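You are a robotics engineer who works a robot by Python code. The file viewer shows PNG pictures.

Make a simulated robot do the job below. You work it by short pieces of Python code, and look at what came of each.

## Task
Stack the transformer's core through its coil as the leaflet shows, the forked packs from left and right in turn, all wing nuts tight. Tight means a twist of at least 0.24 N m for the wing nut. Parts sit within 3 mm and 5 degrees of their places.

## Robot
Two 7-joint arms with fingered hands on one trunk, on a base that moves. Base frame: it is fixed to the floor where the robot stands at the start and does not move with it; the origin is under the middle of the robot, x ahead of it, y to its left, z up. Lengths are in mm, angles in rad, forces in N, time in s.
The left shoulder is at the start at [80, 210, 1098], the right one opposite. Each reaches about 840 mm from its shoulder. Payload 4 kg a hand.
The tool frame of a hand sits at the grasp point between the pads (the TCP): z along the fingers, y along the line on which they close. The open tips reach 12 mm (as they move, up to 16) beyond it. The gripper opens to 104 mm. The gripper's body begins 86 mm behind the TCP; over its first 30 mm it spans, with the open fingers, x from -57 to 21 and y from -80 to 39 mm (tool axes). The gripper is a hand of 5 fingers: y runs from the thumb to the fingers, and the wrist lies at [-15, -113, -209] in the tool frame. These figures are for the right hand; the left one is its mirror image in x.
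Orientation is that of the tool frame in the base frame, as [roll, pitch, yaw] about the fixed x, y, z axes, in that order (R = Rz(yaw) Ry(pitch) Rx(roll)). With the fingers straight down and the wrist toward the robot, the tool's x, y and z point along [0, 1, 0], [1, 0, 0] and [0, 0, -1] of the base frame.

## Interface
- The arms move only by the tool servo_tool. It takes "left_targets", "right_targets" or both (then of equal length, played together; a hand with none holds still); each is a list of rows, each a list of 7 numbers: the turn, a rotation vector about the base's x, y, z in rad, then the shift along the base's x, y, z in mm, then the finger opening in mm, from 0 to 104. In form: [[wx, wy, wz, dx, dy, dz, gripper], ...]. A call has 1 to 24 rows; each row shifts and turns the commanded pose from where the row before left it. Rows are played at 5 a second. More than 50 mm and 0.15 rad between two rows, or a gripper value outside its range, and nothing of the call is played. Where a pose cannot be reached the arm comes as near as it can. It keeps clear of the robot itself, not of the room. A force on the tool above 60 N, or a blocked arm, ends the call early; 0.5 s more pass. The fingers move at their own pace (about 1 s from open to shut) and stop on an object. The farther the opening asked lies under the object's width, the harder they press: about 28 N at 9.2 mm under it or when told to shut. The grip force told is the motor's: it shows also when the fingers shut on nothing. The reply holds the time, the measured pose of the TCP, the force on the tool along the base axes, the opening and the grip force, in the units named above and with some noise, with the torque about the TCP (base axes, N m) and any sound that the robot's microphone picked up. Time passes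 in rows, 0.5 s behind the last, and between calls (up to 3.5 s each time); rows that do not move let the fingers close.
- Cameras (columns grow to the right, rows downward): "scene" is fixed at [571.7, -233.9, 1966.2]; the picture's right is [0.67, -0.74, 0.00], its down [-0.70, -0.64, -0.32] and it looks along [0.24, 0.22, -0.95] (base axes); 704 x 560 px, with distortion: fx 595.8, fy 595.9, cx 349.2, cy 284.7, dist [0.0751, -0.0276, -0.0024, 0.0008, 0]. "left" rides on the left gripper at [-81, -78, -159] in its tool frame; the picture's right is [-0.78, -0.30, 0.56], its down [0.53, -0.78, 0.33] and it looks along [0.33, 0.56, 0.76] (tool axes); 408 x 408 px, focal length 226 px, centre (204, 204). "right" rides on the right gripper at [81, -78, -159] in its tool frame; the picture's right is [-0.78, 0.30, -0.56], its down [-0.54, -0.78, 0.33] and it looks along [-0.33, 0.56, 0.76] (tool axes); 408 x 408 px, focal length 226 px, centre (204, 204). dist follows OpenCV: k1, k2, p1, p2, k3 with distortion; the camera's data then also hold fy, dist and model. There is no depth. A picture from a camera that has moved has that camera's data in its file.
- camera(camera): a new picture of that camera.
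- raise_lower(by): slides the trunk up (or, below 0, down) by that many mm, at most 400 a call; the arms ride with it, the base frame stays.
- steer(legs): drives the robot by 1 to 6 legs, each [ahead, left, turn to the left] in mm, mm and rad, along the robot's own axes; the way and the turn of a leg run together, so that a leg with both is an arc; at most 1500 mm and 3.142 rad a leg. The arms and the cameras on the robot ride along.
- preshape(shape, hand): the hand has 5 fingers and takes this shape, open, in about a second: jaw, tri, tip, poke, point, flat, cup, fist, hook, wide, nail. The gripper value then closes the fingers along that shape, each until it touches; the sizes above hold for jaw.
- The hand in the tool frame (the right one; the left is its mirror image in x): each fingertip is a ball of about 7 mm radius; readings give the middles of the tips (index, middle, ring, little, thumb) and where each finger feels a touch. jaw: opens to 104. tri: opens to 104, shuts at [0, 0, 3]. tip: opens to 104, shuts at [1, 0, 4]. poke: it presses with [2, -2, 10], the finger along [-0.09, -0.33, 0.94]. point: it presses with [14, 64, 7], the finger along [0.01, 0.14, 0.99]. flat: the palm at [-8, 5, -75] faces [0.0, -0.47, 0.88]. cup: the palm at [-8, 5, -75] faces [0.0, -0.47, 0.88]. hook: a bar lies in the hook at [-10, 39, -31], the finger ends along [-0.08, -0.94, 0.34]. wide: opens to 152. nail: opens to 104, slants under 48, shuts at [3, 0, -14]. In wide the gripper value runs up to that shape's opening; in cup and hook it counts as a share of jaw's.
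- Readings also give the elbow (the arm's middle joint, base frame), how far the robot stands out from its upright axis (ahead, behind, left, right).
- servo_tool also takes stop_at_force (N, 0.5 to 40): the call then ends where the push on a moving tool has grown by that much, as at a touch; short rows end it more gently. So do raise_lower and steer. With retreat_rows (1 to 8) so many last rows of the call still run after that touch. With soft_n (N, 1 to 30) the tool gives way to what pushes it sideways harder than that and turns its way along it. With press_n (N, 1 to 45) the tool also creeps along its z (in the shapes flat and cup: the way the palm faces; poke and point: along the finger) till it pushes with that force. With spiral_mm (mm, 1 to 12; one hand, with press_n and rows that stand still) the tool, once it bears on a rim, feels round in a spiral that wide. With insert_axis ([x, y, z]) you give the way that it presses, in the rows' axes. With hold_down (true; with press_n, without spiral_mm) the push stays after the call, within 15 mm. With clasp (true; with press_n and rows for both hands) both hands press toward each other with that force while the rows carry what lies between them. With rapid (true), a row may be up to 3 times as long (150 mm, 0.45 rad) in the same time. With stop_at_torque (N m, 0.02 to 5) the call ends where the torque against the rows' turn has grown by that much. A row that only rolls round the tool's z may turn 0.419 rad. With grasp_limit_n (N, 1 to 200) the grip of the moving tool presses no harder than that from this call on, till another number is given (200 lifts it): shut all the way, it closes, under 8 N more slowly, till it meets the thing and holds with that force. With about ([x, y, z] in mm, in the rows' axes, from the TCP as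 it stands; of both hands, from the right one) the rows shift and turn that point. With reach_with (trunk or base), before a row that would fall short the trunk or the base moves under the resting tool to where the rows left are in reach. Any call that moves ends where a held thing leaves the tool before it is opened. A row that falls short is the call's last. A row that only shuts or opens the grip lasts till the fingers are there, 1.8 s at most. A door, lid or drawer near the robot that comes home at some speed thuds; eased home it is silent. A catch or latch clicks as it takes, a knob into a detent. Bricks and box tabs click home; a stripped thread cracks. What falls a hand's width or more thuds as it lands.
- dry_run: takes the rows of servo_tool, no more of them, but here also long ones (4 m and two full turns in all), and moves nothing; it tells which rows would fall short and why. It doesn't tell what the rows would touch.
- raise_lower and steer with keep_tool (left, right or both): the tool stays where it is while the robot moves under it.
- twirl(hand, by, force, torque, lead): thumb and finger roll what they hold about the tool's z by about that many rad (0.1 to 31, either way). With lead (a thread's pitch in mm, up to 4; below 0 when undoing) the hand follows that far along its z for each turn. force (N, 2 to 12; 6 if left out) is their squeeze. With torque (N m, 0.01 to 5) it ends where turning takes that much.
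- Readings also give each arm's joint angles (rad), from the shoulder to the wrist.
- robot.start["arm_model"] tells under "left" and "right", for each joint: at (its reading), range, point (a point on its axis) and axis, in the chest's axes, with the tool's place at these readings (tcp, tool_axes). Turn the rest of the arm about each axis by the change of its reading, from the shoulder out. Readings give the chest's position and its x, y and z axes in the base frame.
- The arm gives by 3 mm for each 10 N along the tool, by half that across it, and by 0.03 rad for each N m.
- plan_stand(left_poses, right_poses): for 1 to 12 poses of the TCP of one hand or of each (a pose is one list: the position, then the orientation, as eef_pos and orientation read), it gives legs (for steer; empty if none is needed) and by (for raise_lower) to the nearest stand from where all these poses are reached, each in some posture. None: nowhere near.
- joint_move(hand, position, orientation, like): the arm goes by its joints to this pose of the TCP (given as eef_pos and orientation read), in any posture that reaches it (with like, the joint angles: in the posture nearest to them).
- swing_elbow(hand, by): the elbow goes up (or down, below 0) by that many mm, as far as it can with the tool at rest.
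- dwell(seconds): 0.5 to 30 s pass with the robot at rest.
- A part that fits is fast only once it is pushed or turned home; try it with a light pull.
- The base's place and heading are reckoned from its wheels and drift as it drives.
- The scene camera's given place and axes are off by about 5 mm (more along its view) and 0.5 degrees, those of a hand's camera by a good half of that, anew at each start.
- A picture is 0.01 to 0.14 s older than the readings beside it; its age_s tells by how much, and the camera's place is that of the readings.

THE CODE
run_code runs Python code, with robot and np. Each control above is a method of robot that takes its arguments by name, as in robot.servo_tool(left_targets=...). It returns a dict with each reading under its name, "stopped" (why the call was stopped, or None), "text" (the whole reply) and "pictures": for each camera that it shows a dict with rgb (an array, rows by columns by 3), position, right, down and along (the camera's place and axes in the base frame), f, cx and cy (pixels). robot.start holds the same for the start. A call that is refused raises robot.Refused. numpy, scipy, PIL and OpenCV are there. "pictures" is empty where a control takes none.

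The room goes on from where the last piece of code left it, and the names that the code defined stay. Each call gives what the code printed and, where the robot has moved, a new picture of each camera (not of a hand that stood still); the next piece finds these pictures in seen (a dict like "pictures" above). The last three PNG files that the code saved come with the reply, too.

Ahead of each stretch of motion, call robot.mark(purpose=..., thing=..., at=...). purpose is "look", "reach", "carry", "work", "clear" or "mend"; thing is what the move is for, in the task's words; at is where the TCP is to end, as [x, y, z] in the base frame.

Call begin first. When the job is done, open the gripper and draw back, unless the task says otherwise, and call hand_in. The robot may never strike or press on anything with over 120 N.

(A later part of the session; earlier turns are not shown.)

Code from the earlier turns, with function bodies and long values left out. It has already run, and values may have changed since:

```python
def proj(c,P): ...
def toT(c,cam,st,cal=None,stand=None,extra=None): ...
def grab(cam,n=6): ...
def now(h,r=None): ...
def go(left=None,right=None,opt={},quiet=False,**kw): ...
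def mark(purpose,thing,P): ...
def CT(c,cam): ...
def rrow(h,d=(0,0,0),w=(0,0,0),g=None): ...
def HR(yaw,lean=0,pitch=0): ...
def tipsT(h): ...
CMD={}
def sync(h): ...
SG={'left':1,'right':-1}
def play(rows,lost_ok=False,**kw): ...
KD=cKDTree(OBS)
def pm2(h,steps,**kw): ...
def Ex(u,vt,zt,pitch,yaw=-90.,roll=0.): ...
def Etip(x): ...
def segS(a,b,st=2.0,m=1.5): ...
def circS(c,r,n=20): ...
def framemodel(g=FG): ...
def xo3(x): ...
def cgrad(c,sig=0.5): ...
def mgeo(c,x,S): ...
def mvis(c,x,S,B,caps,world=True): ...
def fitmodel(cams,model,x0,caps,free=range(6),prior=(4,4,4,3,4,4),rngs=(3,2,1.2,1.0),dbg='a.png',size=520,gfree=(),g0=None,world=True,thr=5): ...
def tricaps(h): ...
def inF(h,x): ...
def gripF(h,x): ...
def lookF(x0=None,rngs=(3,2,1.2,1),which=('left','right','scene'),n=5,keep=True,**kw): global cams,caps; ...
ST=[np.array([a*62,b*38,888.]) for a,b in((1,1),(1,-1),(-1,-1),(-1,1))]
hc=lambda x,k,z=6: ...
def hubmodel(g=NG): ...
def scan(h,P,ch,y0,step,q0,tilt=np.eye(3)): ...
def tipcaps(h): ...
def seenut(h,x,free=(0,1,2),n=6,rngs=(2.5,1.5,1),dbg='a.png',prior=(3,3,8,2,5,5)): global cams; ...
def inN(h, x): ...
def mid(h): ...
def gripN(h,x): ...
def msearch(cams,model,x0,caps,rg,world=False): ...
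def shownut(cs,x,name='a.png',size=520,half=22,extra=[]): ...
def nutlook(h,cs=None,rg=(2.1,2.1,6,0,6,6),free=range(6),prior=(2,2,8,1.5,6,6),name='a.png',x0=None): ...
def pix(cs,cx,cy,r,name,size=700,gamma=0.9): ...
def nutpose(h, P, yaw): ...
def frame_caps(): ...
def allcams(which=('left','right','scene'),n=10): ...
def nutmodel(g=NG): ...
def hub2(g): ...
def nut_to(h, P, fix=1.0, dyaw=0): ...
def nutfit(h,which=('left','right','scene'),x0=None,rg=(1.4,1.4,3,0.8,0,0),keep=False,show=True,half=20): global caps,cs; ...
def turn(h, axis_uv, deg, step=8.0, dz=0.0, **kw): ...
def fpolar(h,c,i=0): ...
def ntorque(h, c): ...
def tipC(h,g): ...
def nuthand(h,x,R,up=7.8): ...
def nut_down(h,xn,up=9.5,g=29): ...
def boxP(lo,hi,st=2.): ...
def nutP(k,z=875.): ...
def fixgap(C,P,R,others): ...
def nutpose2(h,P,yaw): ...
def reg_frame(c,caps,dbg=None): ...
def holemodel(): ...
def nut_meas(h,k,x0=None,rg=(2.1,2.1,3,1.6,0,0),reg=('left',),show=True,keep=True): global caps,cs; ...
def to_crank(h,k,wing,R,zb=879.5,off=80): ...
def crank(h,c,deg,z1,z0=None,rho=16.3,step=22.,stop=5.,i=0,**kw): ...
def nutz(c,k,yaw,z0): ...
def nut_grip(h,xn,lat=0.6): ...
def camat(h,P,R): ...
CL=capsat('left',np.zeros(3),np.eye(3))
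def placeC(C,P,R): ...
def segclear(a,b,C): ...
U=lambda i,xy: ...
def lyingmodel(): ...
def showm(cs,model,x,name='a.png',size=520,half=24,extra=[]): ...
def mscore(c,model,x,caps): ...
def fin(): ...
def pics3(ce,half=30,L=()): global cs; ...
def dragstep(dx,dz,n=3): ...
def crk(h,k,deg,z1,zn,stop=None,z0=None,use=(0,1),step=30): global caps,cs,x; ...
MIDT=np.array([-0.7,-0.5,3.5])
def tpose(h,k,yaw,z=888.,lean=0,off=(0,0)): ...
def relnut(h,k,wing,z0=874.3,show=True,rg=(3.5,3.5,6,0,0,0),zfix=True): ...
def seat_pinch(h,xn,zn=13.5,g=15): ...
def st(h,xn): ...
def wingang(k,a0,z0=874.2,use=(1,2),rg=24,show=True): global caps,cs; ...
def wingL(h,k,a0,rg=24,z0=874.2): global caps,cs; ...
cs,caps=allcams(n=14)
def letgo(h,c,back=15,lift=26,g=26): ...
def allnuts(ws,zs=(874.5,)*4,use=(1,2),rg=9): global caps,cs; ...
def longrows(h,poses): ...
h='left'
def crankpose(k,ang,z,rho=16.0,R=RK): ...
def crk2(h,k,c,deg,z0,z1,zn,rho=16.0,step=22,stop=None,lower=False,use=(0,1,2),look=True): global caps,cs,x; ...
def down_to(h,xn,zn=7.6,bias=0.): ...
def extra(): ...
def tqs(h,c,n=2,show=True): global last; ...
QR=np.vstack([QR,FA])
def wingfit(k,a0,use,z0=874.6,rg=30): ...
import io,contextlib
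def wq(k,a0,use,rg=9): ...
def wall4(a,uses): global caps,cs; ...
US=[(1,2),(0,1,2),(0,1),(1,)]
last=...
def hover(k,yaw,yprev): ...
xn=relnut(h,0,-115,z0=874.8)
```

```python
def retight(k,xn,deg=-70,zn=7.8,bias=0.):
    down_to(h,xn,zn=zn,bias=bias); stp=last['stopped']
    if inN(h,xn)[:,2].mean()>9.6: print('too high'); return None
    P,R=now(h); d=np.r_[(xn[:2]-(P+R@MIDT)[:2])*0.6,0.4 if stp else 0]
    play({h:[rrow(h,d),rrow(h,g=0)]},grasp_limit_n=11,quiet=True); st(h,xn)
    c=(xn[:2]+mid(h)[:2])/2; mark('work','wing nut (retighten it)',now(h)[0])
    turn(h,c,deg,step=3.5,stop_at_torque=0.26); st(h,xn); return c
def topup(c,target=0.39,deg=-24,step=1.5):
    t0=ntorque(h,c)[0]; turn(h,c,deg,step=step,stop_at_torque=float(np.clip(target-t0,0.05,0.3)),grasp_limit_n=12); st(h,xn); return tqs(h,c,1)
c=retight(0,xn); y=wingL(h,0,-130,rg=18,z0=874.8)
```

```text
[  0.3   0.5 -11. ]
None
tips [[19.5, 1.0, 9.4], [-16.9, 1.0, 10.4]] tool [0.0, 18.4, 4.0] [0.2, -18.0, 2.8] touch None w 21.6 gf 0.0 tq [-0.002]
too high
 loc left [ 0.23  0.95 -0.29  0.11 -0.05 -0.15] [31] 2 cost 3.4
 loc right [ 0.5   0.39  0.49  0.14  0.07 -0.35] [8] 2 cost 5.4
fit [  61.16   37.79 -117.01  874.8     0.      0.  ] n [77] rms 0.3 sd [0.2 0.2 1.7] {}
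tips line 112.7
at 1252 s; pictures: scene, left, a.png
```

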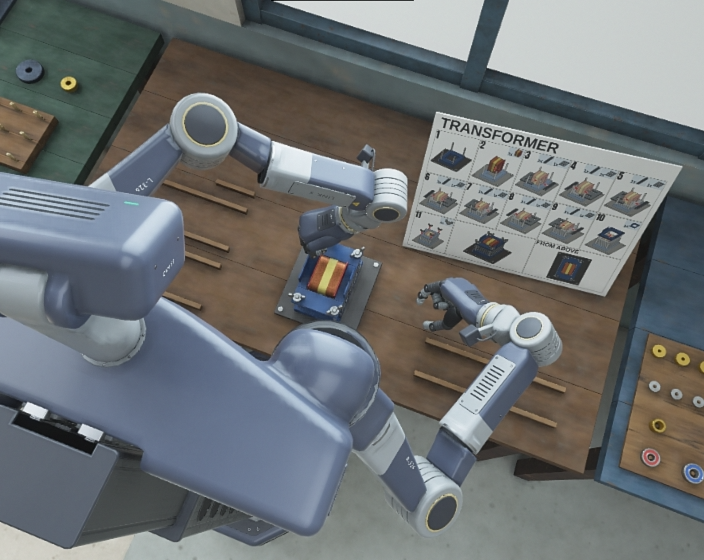

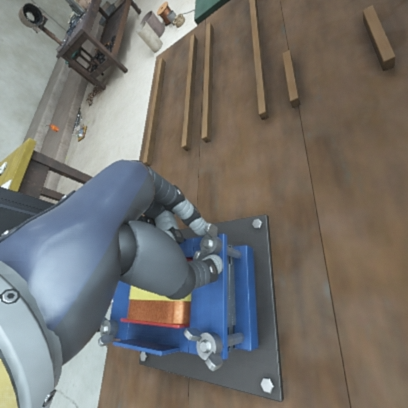

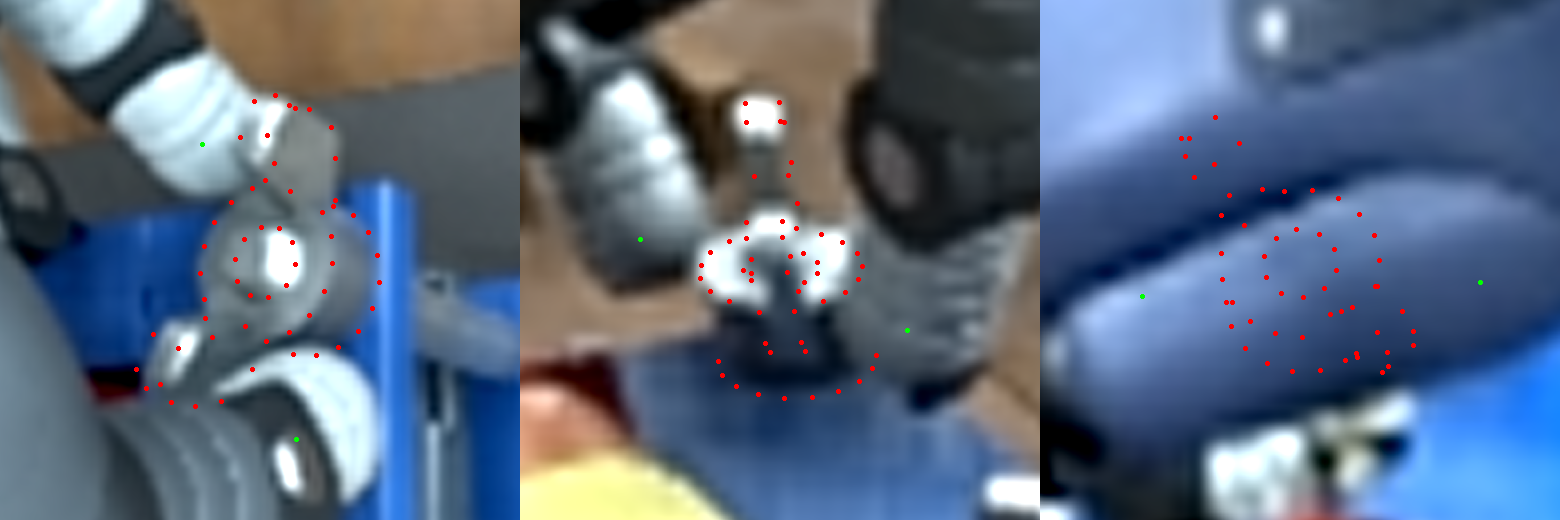

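```python
def retight2(k,xn,deg=-70,zn=7.9):
    P,R=now(h); d=xo3(xn)+[0,0,zn]-(P+R@MIDT); d[:2]*=0.6
    if d[2]<-0.7: play({h:[rrow(h,d/3)]*3},stop_at_force=2.8,quiet=True); print(last['stopped']); d=np.r_[0,0,0.4 if last['stopped'] else 0]
    else: d[2]=0.4 if last['stopped'] else 0
    play({h:[rrow(h,d),rrow(h,g=0)]},grasp_limit_n=11,quiet=True); st(h,xn)
    c=(xn[:2]+mid(h)[:2])/2; mark('work','wing nut (retighten it)',now(h)[0])
    turn(h,c,deg,step=3.5,stop_at_torque=0.26); st(h,xn); return c
c=retight2(0,xn); y=wingL(h,0,-130,rg=18,z0=874.8)
```

```text
None
tips [[14.1, 1.9, 5.9], [-11.8, 1.9, 7.4]] tool [-0.7, 13.1, 4.5] [-0.5, -12.8, 2.8] touch [[-2.1, 9.6, 3.7], None, None, None, [-0.8, -7.6, 2.3]] w 13.8 gf 9.7 tq [-0.001]
left T [ 56.1  38.2 885.7] rpy [ 0.6 -0.3 55.1] F [-4.6  0.6  0.9] M [0.03 0.03 0.11] w 8.2 gf 10.7 q [-0.44  1.62 -2.15  1.33 -1.64  1.62 -0.42] elb [  30.  203. 1251.]
    tips [-1.1, 10.0, 4.3] [-5.9, -8.6, 1.0] mean F 
  t 1258.5 chest z 1227.5 ['left_touch: [[-1.9, 10.4, 0.9], -, -, -, [-4.8, -8.7, 0.5]]', 'stopped in row 17 (left hand): the torque grew by the amount asked; the commanded pose is now the measured one']
tips [[11.2, 1.5, 6.6], [-8.1, 1.5, 9.8]] tool [-1.1, 10.0, 4.3] [-5.9, -8.6, 1.0] touch [[-1.9, 10.4, 0.9], None, None, None, [-4.8, -8.7, 0.5]] w 8.2 gf 10.7 tq [0.123]
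 loc left [-0.32  0.59  0.35  0.07  0.06 -0.03] [4] 1 cost 3.0
 loc right [ 0.53  0.36  0.49  0.14  0.06 -0.36] [8] 2 cost 5.6
fit [  59.7    39.22 -153.25  874.8     0.      0.  ] n [17] rms 0.27 sd [0.5 0.6 3.9] {}
tips line 69.7
at 1259 s; pictures: scene, left, a.png
```

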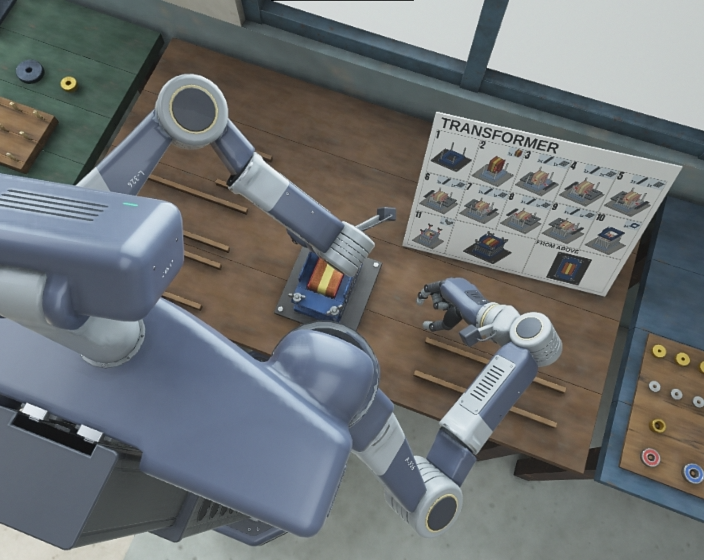

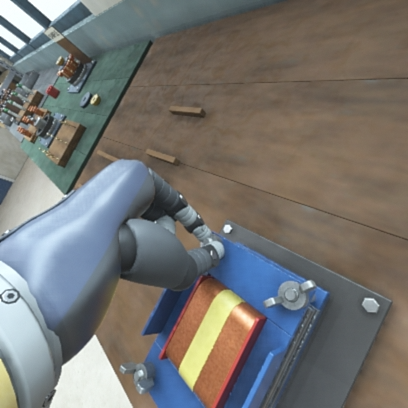

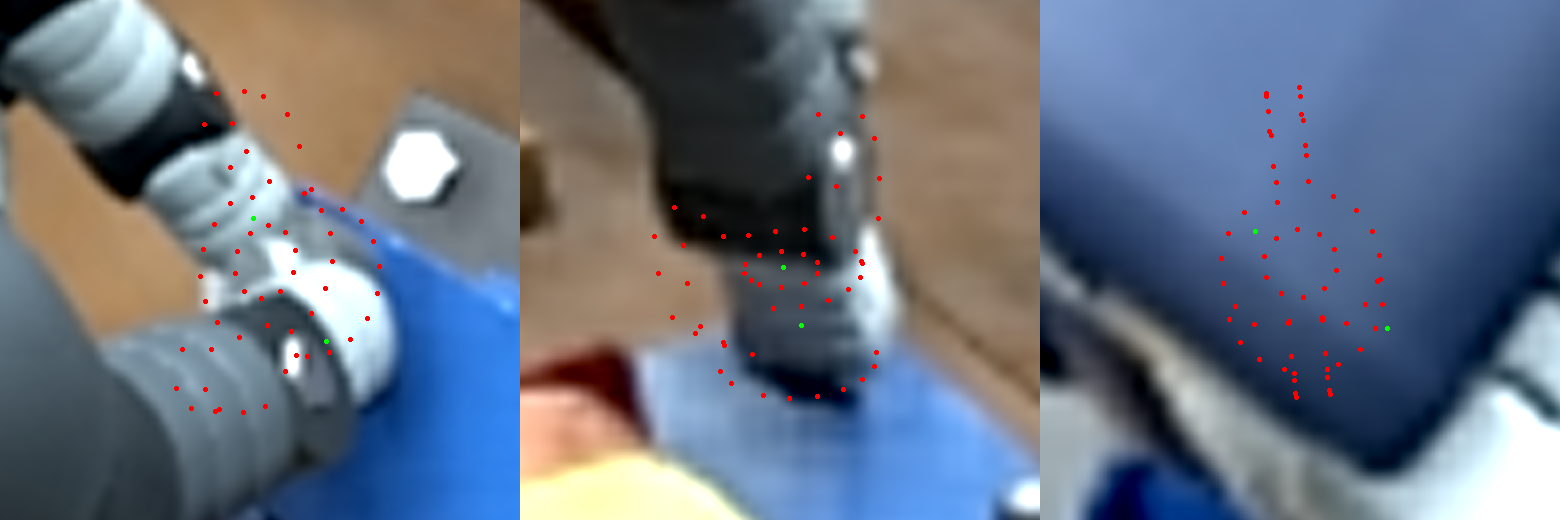

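```python
c=np.array([59.3,37.0]); print(topup(c,target=0.38,deg=-20)); y=wingL(h,0,-135,rg=6,z0=874.8)
```

```text
left T [ 55.7  40.5 884.6] rpy [ 0.9 -0.3 43.8] F [-3.   1.1  0.3] M [-0.   -0.03  0.35] w 6.4 gf 11.4 q [-0.41  1.66 -2.18  1.44 -1.73  1.55 -0.5 ] elb [  30.  214. 1258.]
    tips [-0.2, 7.8, 2.7] [-11.1, -6.8, 1.7] mean F 
  t 1262.0 chest z 1227.5 ['left_touch: [[-2.3, 12.9, -3.9], -, -, -, [-7.9, -11.3, -1.5]]', 'stopped in row 9 (left hand): the torque grew by the amount asked; the commanded pose is now the measured one']
tips [[11.0, 0.6, 7.1], [-7.2, 0.6, 7.9]] tool [-0.2, 7.8, 2.7] [-11.1, -6.8, 1.7] touch [[-2.3, 12.9, -3.9], None, None, None, [-7.9, -11.3, -1.5]] w 6.4 gf 11.4 tq [0.362]
[ 55.7  40.5 884.6] mean [-3.1  1.2  0.5] tq 0.354 [-0.2, 7.8, 2.7] [-11.1, -6.8, 1.7] 11.7 []
0.354
 loc left [ 0.25  1.74  0.19  0.21 -0.04 -0.  ] [4] 1 cost 3.9
 loc right [ 0.5   0.37  0.54  0.15  0.06 -0.32] [8] 2 cost 5.9
fit [  61.14   35.52 -134.78  874.8     0.      0.  ] n [11] rms 0.2 sd [0.4 0.8 3.3] {}
tips line 80.5
at 1263 s; pictures: scene, left, a.png
```

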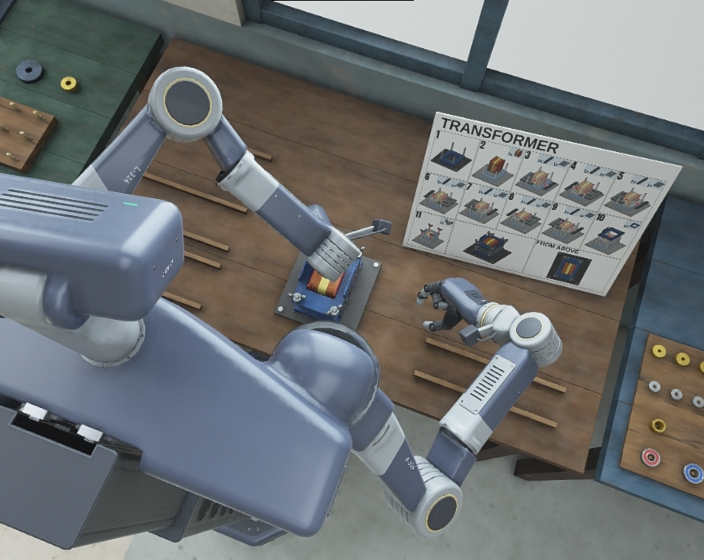

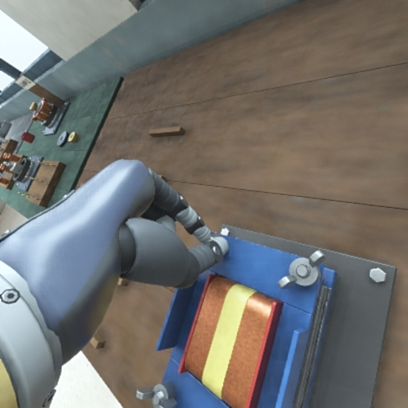

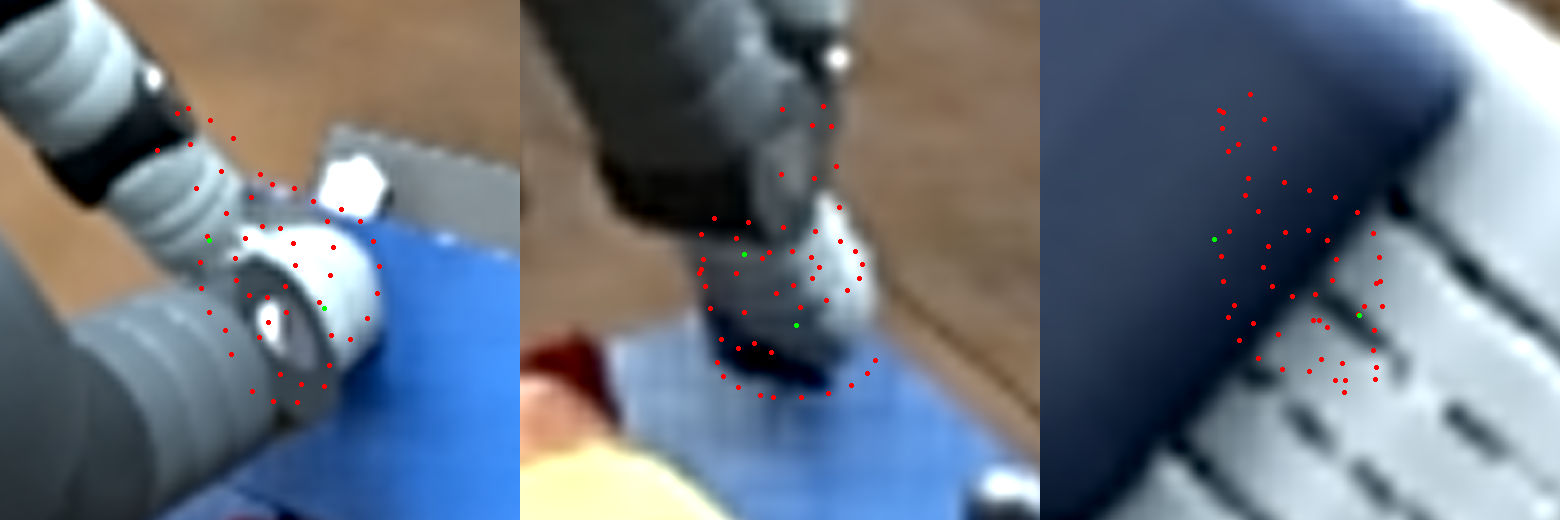

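```python
mark('clear','wing nut (tight)',now(h)[0]+[0,0,30])
letgo(h,[60.3,36.5],back=27)
cs,caps=allcams(n=10)
for k,a0 in enumerate((-128,-36,-46,-83)):
    print(k,[wq(k,a0,(i,),rg=24) for i in (0,1,2)])
y=wingfit(0,-128,(0,1),rg=24); shownut(cs,y,half=28)
```

```text
track err left [ 0.7 -2.7  1.2] [-0.03 -0.23 -0.52]
left T [ 59.5  35.6 911.8] rpy [ 0.6 -0.3 81.3] F [-0.1 -0.4  0.3] M [0.01 0.01 0.02] w 27.9 gf 0.1 q [-0.45  1.61 -2.06  1.12 -1.43  1.78 -0.21] elb [  27.  198. 1248.]
    tips [0.0, 21.1, 3.8] [-0.5, -21.2, 3.2] mean F 
  t 1265.3 chest z 1228.3 []
 loc left [ 0.88  1.87 -0.37  0.21 -0.15 -0.25] [31] 2 cost 7.5
 loc right [ 0.5   0.4   0.55  0.16  0.06 -0.31] [8] 2 cost 6.4
0 [-140.2, -134.7, -122.0]
1 [-32.3, -30.4, -32.8]
2 [-43.8, -40.9, -37.8]
3 [-83.5, -78.0, -76.9]
fit [  61.27   37.16 -135.    875.77    0.      0.  ] n [68, 47] rms 0.27 sd [0.2 0.2 1.3 0.4] {}
at 1265 s; pictures: scene, left, a.png
```

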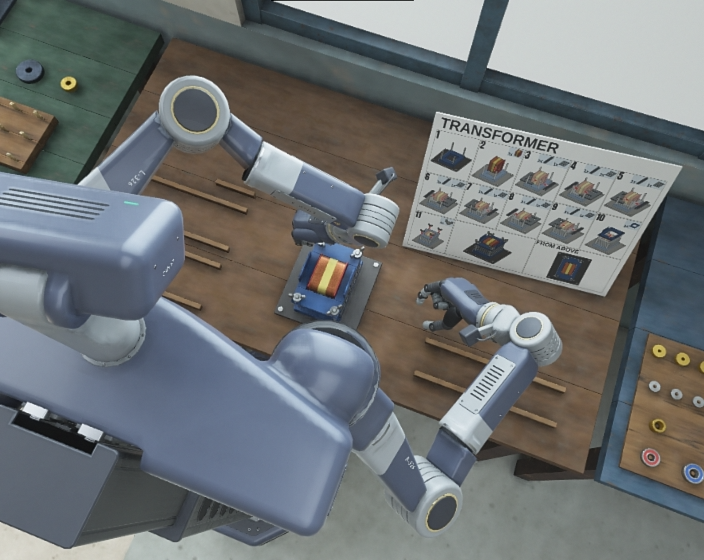

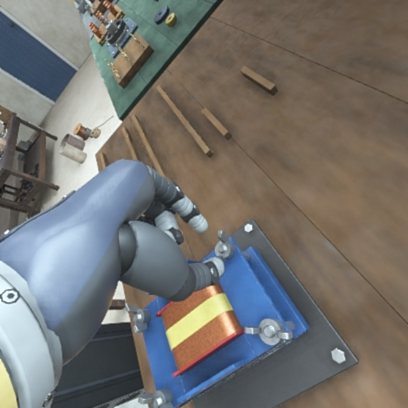

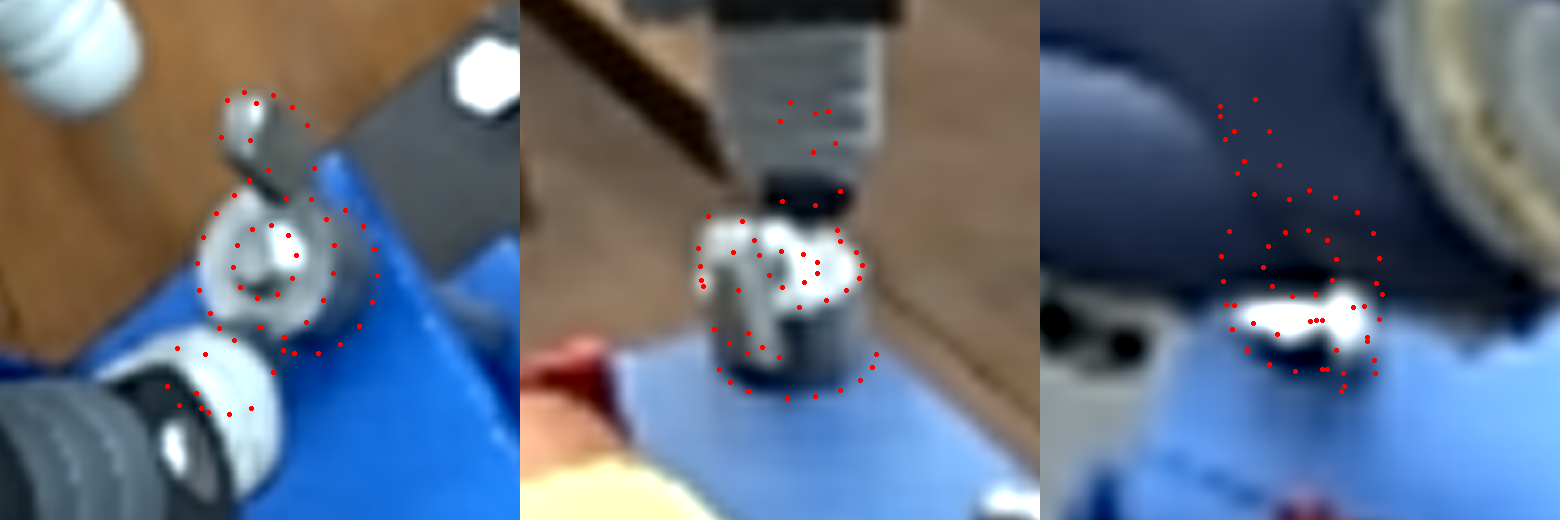

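```python
WA=[-135,-31.5,-41,-78]; HIST=[]
def wings(ks=(0,1,2,3),cams=(1,2),n=6,rg=9,tag=''):
    global cs,caps
    with contextlib.redirect_stdout(io.StringIO()): cs,caps=allcams(n=n)
    o={k:[wq(k,WA[k],(i,),rg=rg) for i in cams] for k in ks}; HIST.append((last['clock'],tag,o)); print('WINGS',last['clock'],tag,o); return o
hover(1,-340,-279); wings(tag='hover'); xn=relnut(h,1,-31.5,z0=874.8)
```

```text
track err left [-0.1 -0.4 -0.4] [0.17 0.53 0.23]
left T [ 62.2 -37.5 905.1] rpy [ 0.3  0.4 20.2] F [-0.7 -1.   0.2] M [ 0.01 -0.    0.01] w 18.8 gf 0.1 q [-0.51  1.69 -2.15  1.37 -1.84  1.43 -0.84] elb [  18.  185. 1272.]
    tips [-0.6, 18.5, 4.6] [0.3, -18.7, 3.6] mean F 
  t 1267.8 chest z 1228.3 []
WINGS 1267.8 hover {0: [-144.0, -144.0], 1: [-40.3, -40.5], 2: [-41.3, -37.1], 3: [-80.1, -77.1]}
fit [ 60.3  -37.6  -36.24 874.8    0.     0.  ] n [68] rms 0.24 sd [0.2 0.2 1.2] {}
[[20.2, -0.7, 25.6], [-17.0, -0.7, 26.8]]
at 1268 s; pictures: scene, left, a.png
```

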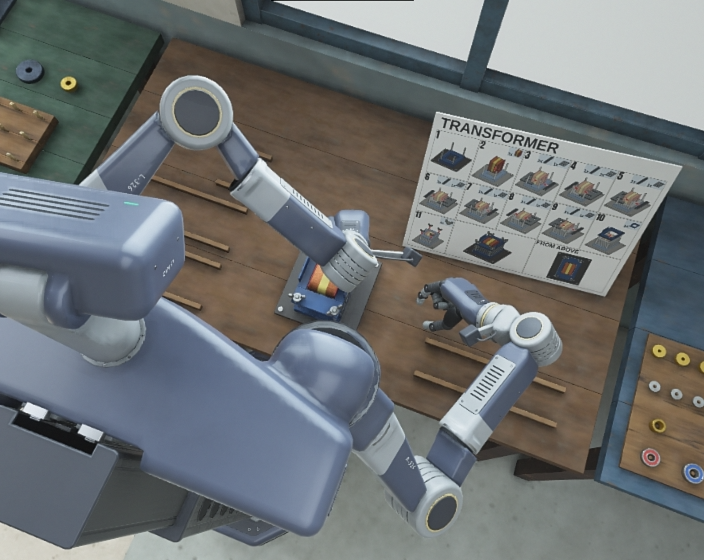

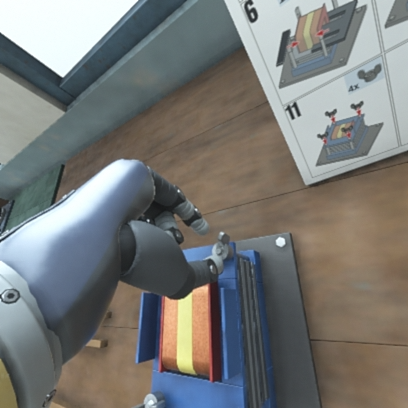

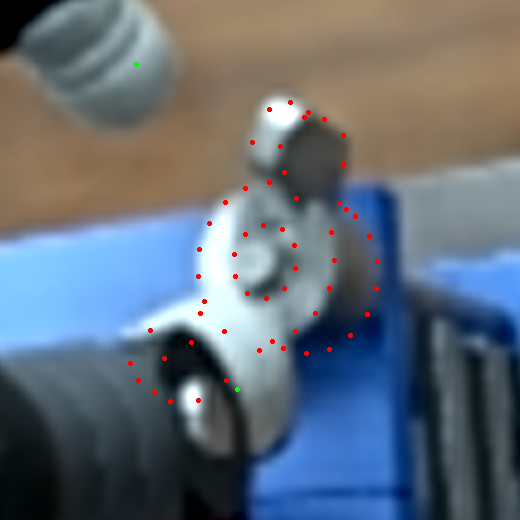

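```python
print(xn, WA, now('left'))
```

```text
[ 60.30360818 -37.59563698 -36.24021756 874.8          0.           0.        ] [-135, -31.5, -41, -78] (array([ 62.15357023, -37.53209652, 905.1       ]), array([[-0.34572515,  0.93829074, -0.00919869],
       [ 0.93831664,  0.34576415,  0.00300481],
       [ 0.00599996, -0.00759244, -0.99995318]]))
at 1268 s; pictures: none, as the robot has not moved
```

```python
mark('reach','wing nut (to retighten it)',np.r_[ST[1][:2],883])
down_to(h,xn,zn=7.8,bias=1.2)
P,R=now(h); zt=(P+R@(MIDT*[SG[h],1,1]))[2]-874.8
print('zt',zt)
if zt<10.5:
    c=retight2(1,xn)
    t=tqs(h,c,1)
    if t<0.37: t=topup(c,target=0.39)
    if t<0.34: t=topup(c,target=0.39)
    print('final',t, now(h)[0], np.degrees(np.arctan2(now(h)[1][1,1],now(h)[1][0,1])))
    yaw1=np.degrees(np.arctan2(now(h)[1][1,1],now(h)[1][0,1]))
    if t>0.3:
        mark('clear','wing nut',np.r_[ST[1][:2],908]); letgo(h,c,back=22)
print(last['clock'])
```

```text
[  1.1  -1.  -10.9]
None
tips [[20.0, 2.7, 7.6], [-17.3, 2.7, 9.0]] tool [-0.6, 18.5, 4.6] [0.3, -18.7, 3.6] touch None w 18.9 gf 0.0 tq [-0.019]
zt 8.90234121532228
None
tips [[6.7, 1.3, 7.4], [-10.5, 1.3, 7.0]] tool [-0.8, 5.6, 2.4] [1.7, -11.4, 3.0] touch [[-2.2, 5.4, 3.5], None, None, None, [0.9, -10.1, 3.1]] w 5.0 gf 9.6 tq [0.025]
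left T [ 63.6 -37.  885.8] rpy [  0.3   0.  -49.6] F [2.8 3.  0.8] M [ 0.   -0.02  0.29] w 4.1 gf 10.8 q [-0.15  1.73 -2.24  1.64 -2.3   0.61 -1.66] elb [  44.  286. 1284.]
    tips [-3.5, 8.0, 3.6] [-6.0, -11.7, 2.4] mean F 
  t 1277.2 chest z 1225.9 ['left_touch: [[-3.7, 9.1, 2.4], -, -, -, [-5.5, -11.0, 1.5]]']
tips [[9.6, -1.8, 7.4], [-10.3, -1.8, 8.6]] tool [-3.5, 8.0, 3.6] [-6.0, -11.7, 2.4] touch [[-3.7, 9.1, 2.4], None, None, None, [-5.5, -11.0, 1.5]] w 4.1 gf 10.8 tq [0.298]
[ 64.2 -36.7 885.8] mean [3.3 3.5 1. ] tq 0.379 [-4.3, 8.5, 4.9] [-6.4, -10.8, 3.5] 10.9 []
final 0.379 [ 64.18786924 -36.71256767 885.8       ] -49.272303601829094
  track err left [-2.8 -1.4 -1.1] [-0.08  0.14 -0.51]
left T [ 58.  -38.7 910.7] rpy [  0.2   0.1 -17.1] F [-0.3  0.1  0.2] M [ 0.03 -0.    0.02] w 25.9 gf 0.0 q [-0.28  1.72 -2.11  1.64 -2.17  1.13 -1.24] elb [  44.  252. 1279.]
    tips [-0.7, 20.9, 3.9] [-0.7, -21.2, 3.6] mean F 
  t 1280.3 chest z 1226.5 []
1280.3
at 1280 s; pictures: scene, left
```

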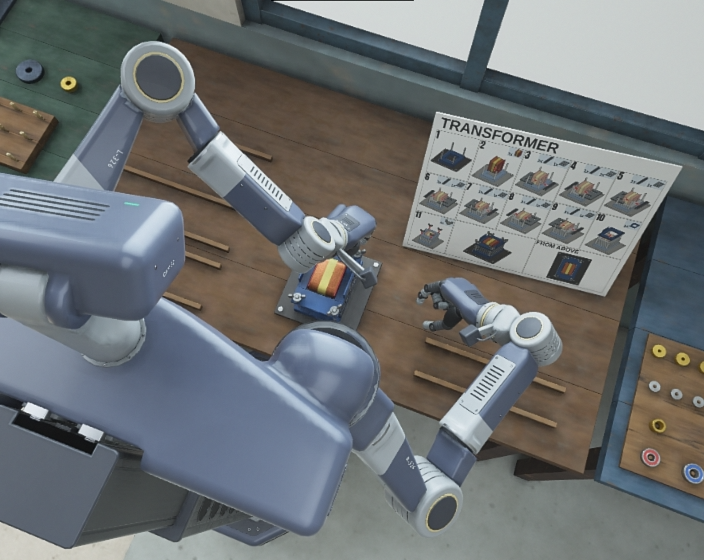

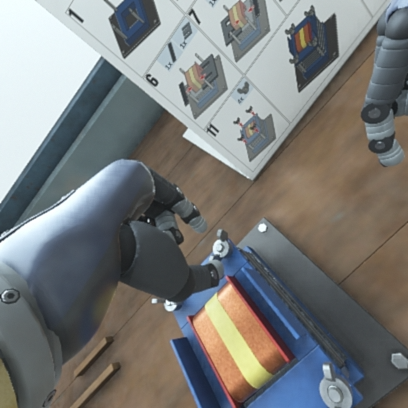

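```python
import io, contextlib
with contextlib.redirect_stdout(io.StringIO()): cs,caps=allcams(n=6)
for k,gs in [(0,(-130,-140,-150)),(1,(-55,-65,-75,-85)),(2,(-35,-42)),(3,(-70,-78))]:
    for g in gs:
        print(k,g,[wq(k,g,(i,),rg=7) for i in (1,2)])
```

```text
0 -130 [-126.4, -137.0]
0 -140 [-131.2, -147.0]
0 -150 [-144.2, -157.0]
1 -55 [-61.0, -61.1]
1 -65 [-61.2, -61.4]
1 -75 [-68.5, -77.5]
1 -85 [-79.4, -77.8]
2 -35 [-38.7, -35.0]
2 -42 [-39.1, -35.0]
3 -70 [-74.3, -71.9]
3 -78 [-75.4, -72.4]
at 1280 s; pictures: none, as the robot has not moved
```

```python
WA[1]=-61; WA[2]=-37; WA[3]=-73
hover(3,-386,-377)
xn=relnut(h,3,-73,z0=874.8)
print(xn)
```

```text
track err left [ 0.8 -0.7  1.5] [-0.19 -0.01  0.16]
left T [-60.4  37.7 907. ] rpy [ -0.2  -0.1 -25.8] F [-0.  -0.1 -0.4] M [ 0.04  0.02 -0.02] w 20.6 gf 0.1 q [-0.25  1.71 -2.18  2.13 -2.42  1.31 -0.92] elb [  41.  260. 1277.]
    tips [0.3, 17.7, 4.0] [0.5, -18.0, 3.6] mean F 
  t 1282.6 chest z 1226.5 []
fit [-63.1   38.37 -75.36 874.8    0.     0.  ] n [70] rms 0.34 sd [0.2 0.2 1.5] {}
[[20.4, 1.0, 28.2], [-15.3, 1.0, 28.6]]
[-63.09527293  38.36867663 -75.35732254 874.8          0.           0.        ]
at 1283 s; pictures: scene, left, a.png
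```

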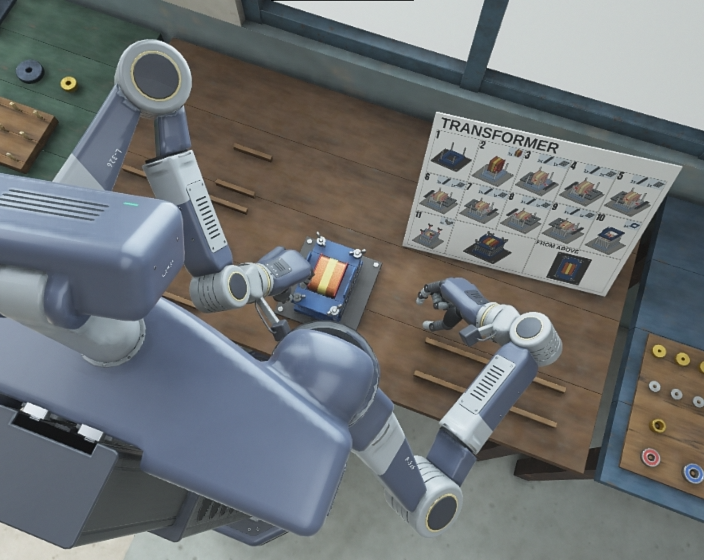

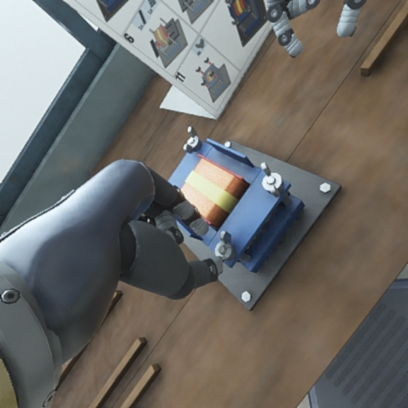

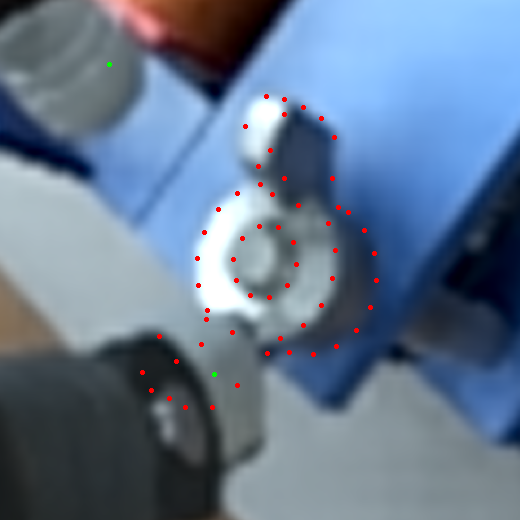

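```python
LOG=[]
def yawnow():
    R=now(h)[1]; return round(float(np.degrees(np.arctan2(R[1,1],R[0,1]))),1)
def logit(c):
    L=dict(last); t=ntorque(h,c)[0]; y=yawnow(); cp=tipcaps('left')+tipcaps('right'); tp=tipsT(h)[[0,4]].copy()
    pl=last['pictures'].get('left') if last.get('pictures') else None
    r=robot.camera(camera='right'); pr=r['pictures']['right']
    if pl is None: pl=robot.camera(camera='left')['pictures']['left']
    LOG.append(dict(t=L['clock'],tq=t,yaw=y,pl=pl,pr=pr,caps=cp,tips=tp,t2=r.get('clock')))
    return t
mark('reach','wing nut (to retighten it)',np.r_[ST[3][:2],883])
down_to(h,xn,zn=7.8,bias=-1.0)
P,R=now(h); zt=(P+R@(MIDT*[SG[h],1,1]))[2]-874.8
print('zt',zt)
if zt<10.5:
    d=xo3(xn)+[0,0,7.9]-(P+R@MIDT); d[:2]*=0.6; d[2]=0.4 if last['stopped'] else max(d[2],-1.2)
    play({h:[rrow(h,d),rrow(h,g=0)]},grasp_limit_n=11,quiet=True); st(h,xn)
    c=(xn[:2]+mid(h)[:2])/2; mark('work','wing nut (retighten it)',now(h)[0])
    with contextlib.redirect_stdout(io.StringIO()):
        turn(h,c,-24,step=5,stop_at_torque=0.26); t=logit(c)
        for i in range(10):
            if t>=0.365: break
            turn(h,c,-7 if t<0.24 else -4,step=3.6); t=logit(c)
    t=tqs(h,c,1); logit(c)
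    if t<0.36: t=topup(c,target=0.39); logit(c)
    print('final',t,yawnow())
    if t>0.3:
        mark('clear','wing nut',np.r_[ST[3][:2],908]); letgo(h,c,back=22)
for l in LOG: print(l['t'],l['t2'],l['yaw'],l['tq'])
```

```text
[ -0.5  -0.7 -10.7]
None
tips [[16.7, 0.8, 7.6], [-19.0, 0.8, 8.0]] tool [0.3, 17.7, 4.0] [0.5, -18.0, 3.6] touch [[-2.2, 27.9, 0.0], None, None, None, None] w 20.4 gf 0.1 tq [0.05, -0.011]
zt 8.101323862897061
tips [[10.3, 0.7, 6.9], [-14.3, 0.7, 8.2]] tool [-0.9, 11.8, 4.1] [-0.7, -12.8, 2.8] touch [[-3.1, 8.4, 4.5], None, None, None, [0.7, -9.6, 2.6]] w 11.3 gf 11.3 tq [0.109]
[-61.   39.1 886.6] mean [3.2 0.2 0.1] tq 0.53 [-0.9, 10.0, 3.1] [-8.9, -7.9, 2.1] 11.1 []
final 0.53 -73.7
  track err left [-2.1 -1.4  0.6] [ 0.01 -0.08 -1.03]
left T [-64.5  37.6 913.2] rpy [ -0.1   0.1 -41.9] F [-0.4  0.9  0.2] M [ 0.   -0.02  0.04] w 25.2 gf 0.0 q [ 0.02  1.49 -2.03  2.18 -2.6   1.27 -1.42] elb [  51.  342. 1215.]
    tips [-0.6, 19.7, 4.8] [0.3, -21.4, 3.3] mean F 
  t 1294.6 chest z 1225.4 []
Traceback (most recent call last):
  File "code541", line 29, in <module>
    for l in LOG: print(l['t'],l['t2'],l['yaw'],l['tq'])
                        ~^^^^^
TypeError: tuple indices must be integers or slices, not str
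at 1295 s; pictures: scene, left
```

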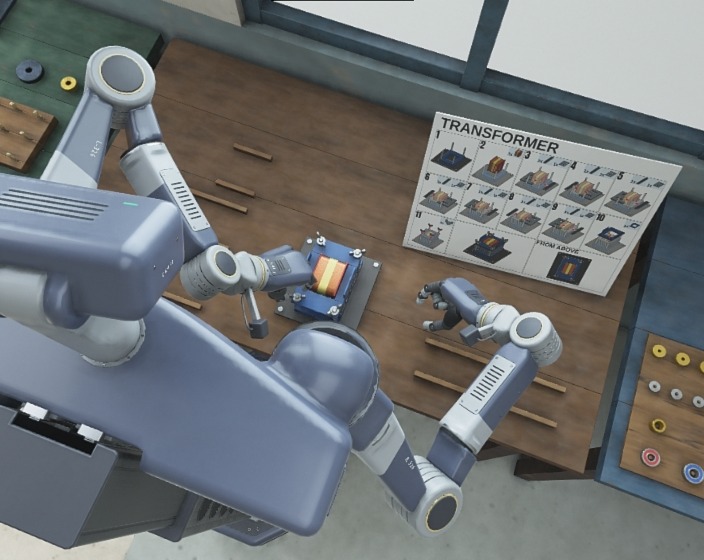

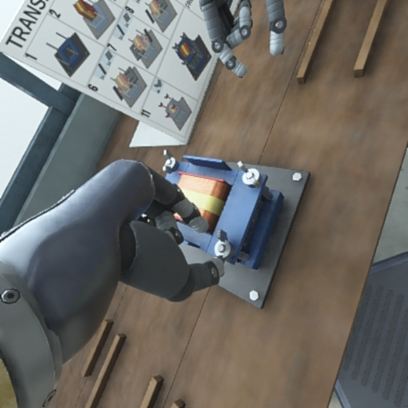

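```python
TL=[l for l in LOG if isinstance(l,dict)]
LOG=[l for l in LOG if not isinstance(l,dict)]
for l in LOG:
    tx=l[2]; print([s for s in tx.split('\n') if any(w in s.lower() for w in ('sound','crack','click','heard','stopp','thud'))], tx.split('\n')[0])
with contextlib.redirect_stdout(io.StringIO()): cs,caps=allcams(n=6)
for k,gs in [(0,(-125,-135,-145)),(1,(-52,-58)),(2,(-28,-35)),(3,(-80,-88,-96,-104))]:
    for g in gs:
        print(k,g,[wq(k,g,(i,),rg=7) for i in (0,1,2)])
from PIL import Image
tiles=[]
for l in TL:
    row=[]
    for key,cam in (('pl','left'),('pr','right')):
        p=dict(l[key]); p['rgb']=p['rgb'].astype(np.float32); ct=CT(p,cam); q=proj(ct,np.r_[ST[3][:2],886]); hw=34 if cam=='left' else 22
        im=Image.fromarray(p['rgb'].astype(np.uint8)).resize((408*8,408*8),Image.BICUBIC).crop((int((q[0]-hw)*8),int((q[1]-hw)*8),int((q[0]+hw)*8),int((q[1]+hw)*8))).resize((260,260)); row.append(np.array(im))
    tiles.append(np.vstack(row))
Image.fromarray(np.hstack(tiles)).save('a.png')
```

```text
[] clock: 1283.5
[] clock: 1285.0
[] clock: 1286.4
[] clock: 1287.9
[] clock: 1288.7
[] clock: 1289.7
[] clock: 1290.6
[] clock: 1291.4
[] clock: 1294.6
0 -125 [-132.0, -120.9, -132.1]
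0 -135 [-142.0, -130.7, -132.4]
0 -145 [-152.0, -151.2, -133.2]
1 -52 [-60.3, -61.8, -57.5]
1 -58 [-60.7, -61.8, -58.1]
2 -28 [-35.1, -37.9, -35.1]
2 -35 [-34.2, -38.6, -35.0]
3 -80 [-75.8, -72.7, -74.0]
3 -88 [-76.1, -94.4, -91.0]
3 -96 [-91.4, -93.7, -91.0]
3 -104 [-104.7, -95.4, -91.7]
at 1295 s; pictures: a.png
```

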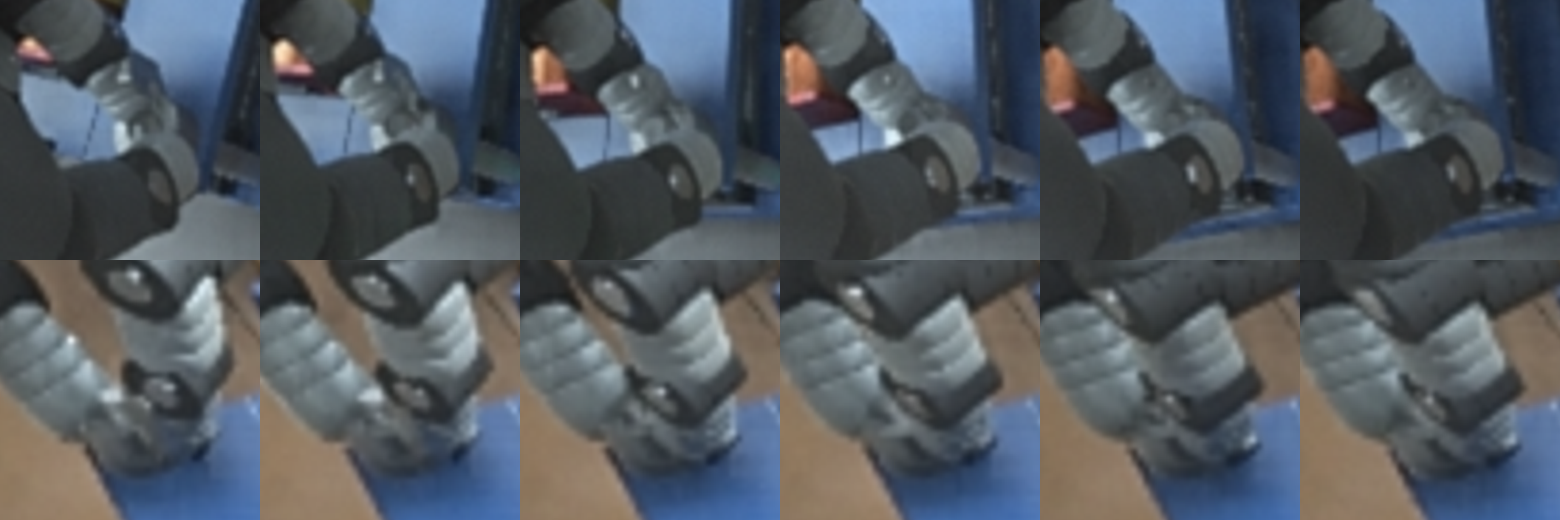

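```python
for e in HIST: print(e)
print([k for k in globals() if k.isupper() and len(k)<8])
```

```text
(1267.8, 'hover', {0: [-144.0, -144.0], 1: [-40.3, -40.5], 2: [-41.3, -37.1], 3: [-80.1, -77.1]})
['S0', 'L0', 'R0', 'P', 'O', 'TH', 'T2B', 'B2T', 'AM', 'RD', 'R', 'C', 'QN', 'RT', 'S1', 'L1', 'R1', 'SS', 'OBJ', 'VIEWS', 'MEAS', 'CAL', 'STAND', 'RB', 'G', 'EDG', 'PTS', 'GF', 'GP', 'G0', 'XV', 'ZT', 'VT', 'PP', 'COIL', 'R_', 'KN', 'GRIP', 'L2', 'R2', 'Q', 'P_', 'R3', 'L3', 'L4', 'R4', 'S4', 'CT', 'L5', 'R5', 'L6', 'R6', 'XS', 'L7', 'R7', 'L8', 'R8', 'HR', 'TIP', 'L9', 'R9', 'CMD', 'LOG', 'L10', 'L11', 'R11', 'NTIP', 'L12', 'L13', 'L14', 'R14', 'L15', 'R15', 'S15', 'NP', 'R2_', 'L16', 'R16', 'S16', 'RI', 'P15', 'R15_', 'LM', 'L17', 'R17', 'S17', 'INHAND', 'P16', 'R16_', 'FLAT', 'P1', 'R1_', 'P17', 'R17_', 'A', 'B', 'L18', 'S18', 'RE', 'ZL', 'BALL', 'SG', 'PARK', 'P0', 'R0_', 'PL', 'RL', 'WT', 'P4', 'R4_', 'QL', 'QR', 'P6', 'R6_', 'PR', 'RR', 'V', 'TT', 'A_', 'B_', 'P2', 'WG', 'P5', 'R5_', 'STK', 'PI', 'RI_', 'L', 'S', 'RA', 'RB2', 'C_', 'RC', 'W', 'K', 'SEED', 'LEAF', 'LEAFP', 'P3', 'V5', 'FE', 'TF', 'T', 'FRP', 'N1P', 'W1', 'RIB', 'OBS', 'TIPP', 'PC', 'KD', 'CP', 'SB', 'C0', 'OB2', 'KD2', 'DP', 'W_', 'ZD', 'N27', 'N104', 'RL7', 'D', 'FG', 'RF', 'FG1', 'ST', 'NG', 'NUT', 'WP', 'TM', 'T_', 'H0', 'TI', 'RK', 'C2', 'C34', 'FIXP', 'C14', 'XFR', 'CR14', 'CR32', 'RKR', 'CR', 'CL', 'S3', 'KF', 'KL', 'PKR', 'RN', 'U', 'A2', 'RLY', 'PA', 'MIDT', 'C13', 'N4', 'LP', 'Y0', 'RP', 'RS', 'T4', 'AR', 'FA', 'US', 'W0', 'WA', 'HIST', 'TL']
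at 1295 s; pictures: none, as the robot has not moved
```

```python
pr_now=grab('right',16); sc_now=grab('scene',16)
def crop(p,cam,k,hw,sz=220,z=885):
    p=dict(p); p['rgb']=p['rgb'].astype(np.float32); ct=CT(p,cam) if cam!='scene' else toT(p,'scene',0); q=proj(ct,np.r_[ST[k][:2],z]); H_,W_=p['rgb'].shape[:2]
    q=np.round(q)
    im=Image.fromarray(p['rgb'].clip(0,255).astype(np.uint8)).crop((int(q[0]-hw),int(q[1]-hw),int(q[0]+hw),int(q[1]+hw))).resize((sz,sz),Image.BICUBIC); return np.array(im)
rows=[]
for k in range(4):
    rows.append(np.hstack([crop(p,'right',k,20) for p in [TL[0]['pr'],TL[2]['pr'],TL[4]['pr'],TL[5]['pr'],pr_now]]+[crop(sc_now,'scene',k,14)]))
Image.fromarray(np.vstack(rows)).save('a.png')
Image.fromarray(pr_now['rgb'].clip(0,255).astype(np.uint8)).resize((816,816),Image.BICUBIC).save('b.png')
```

```text
at 1295 s; pictures: a.png, b.png
```

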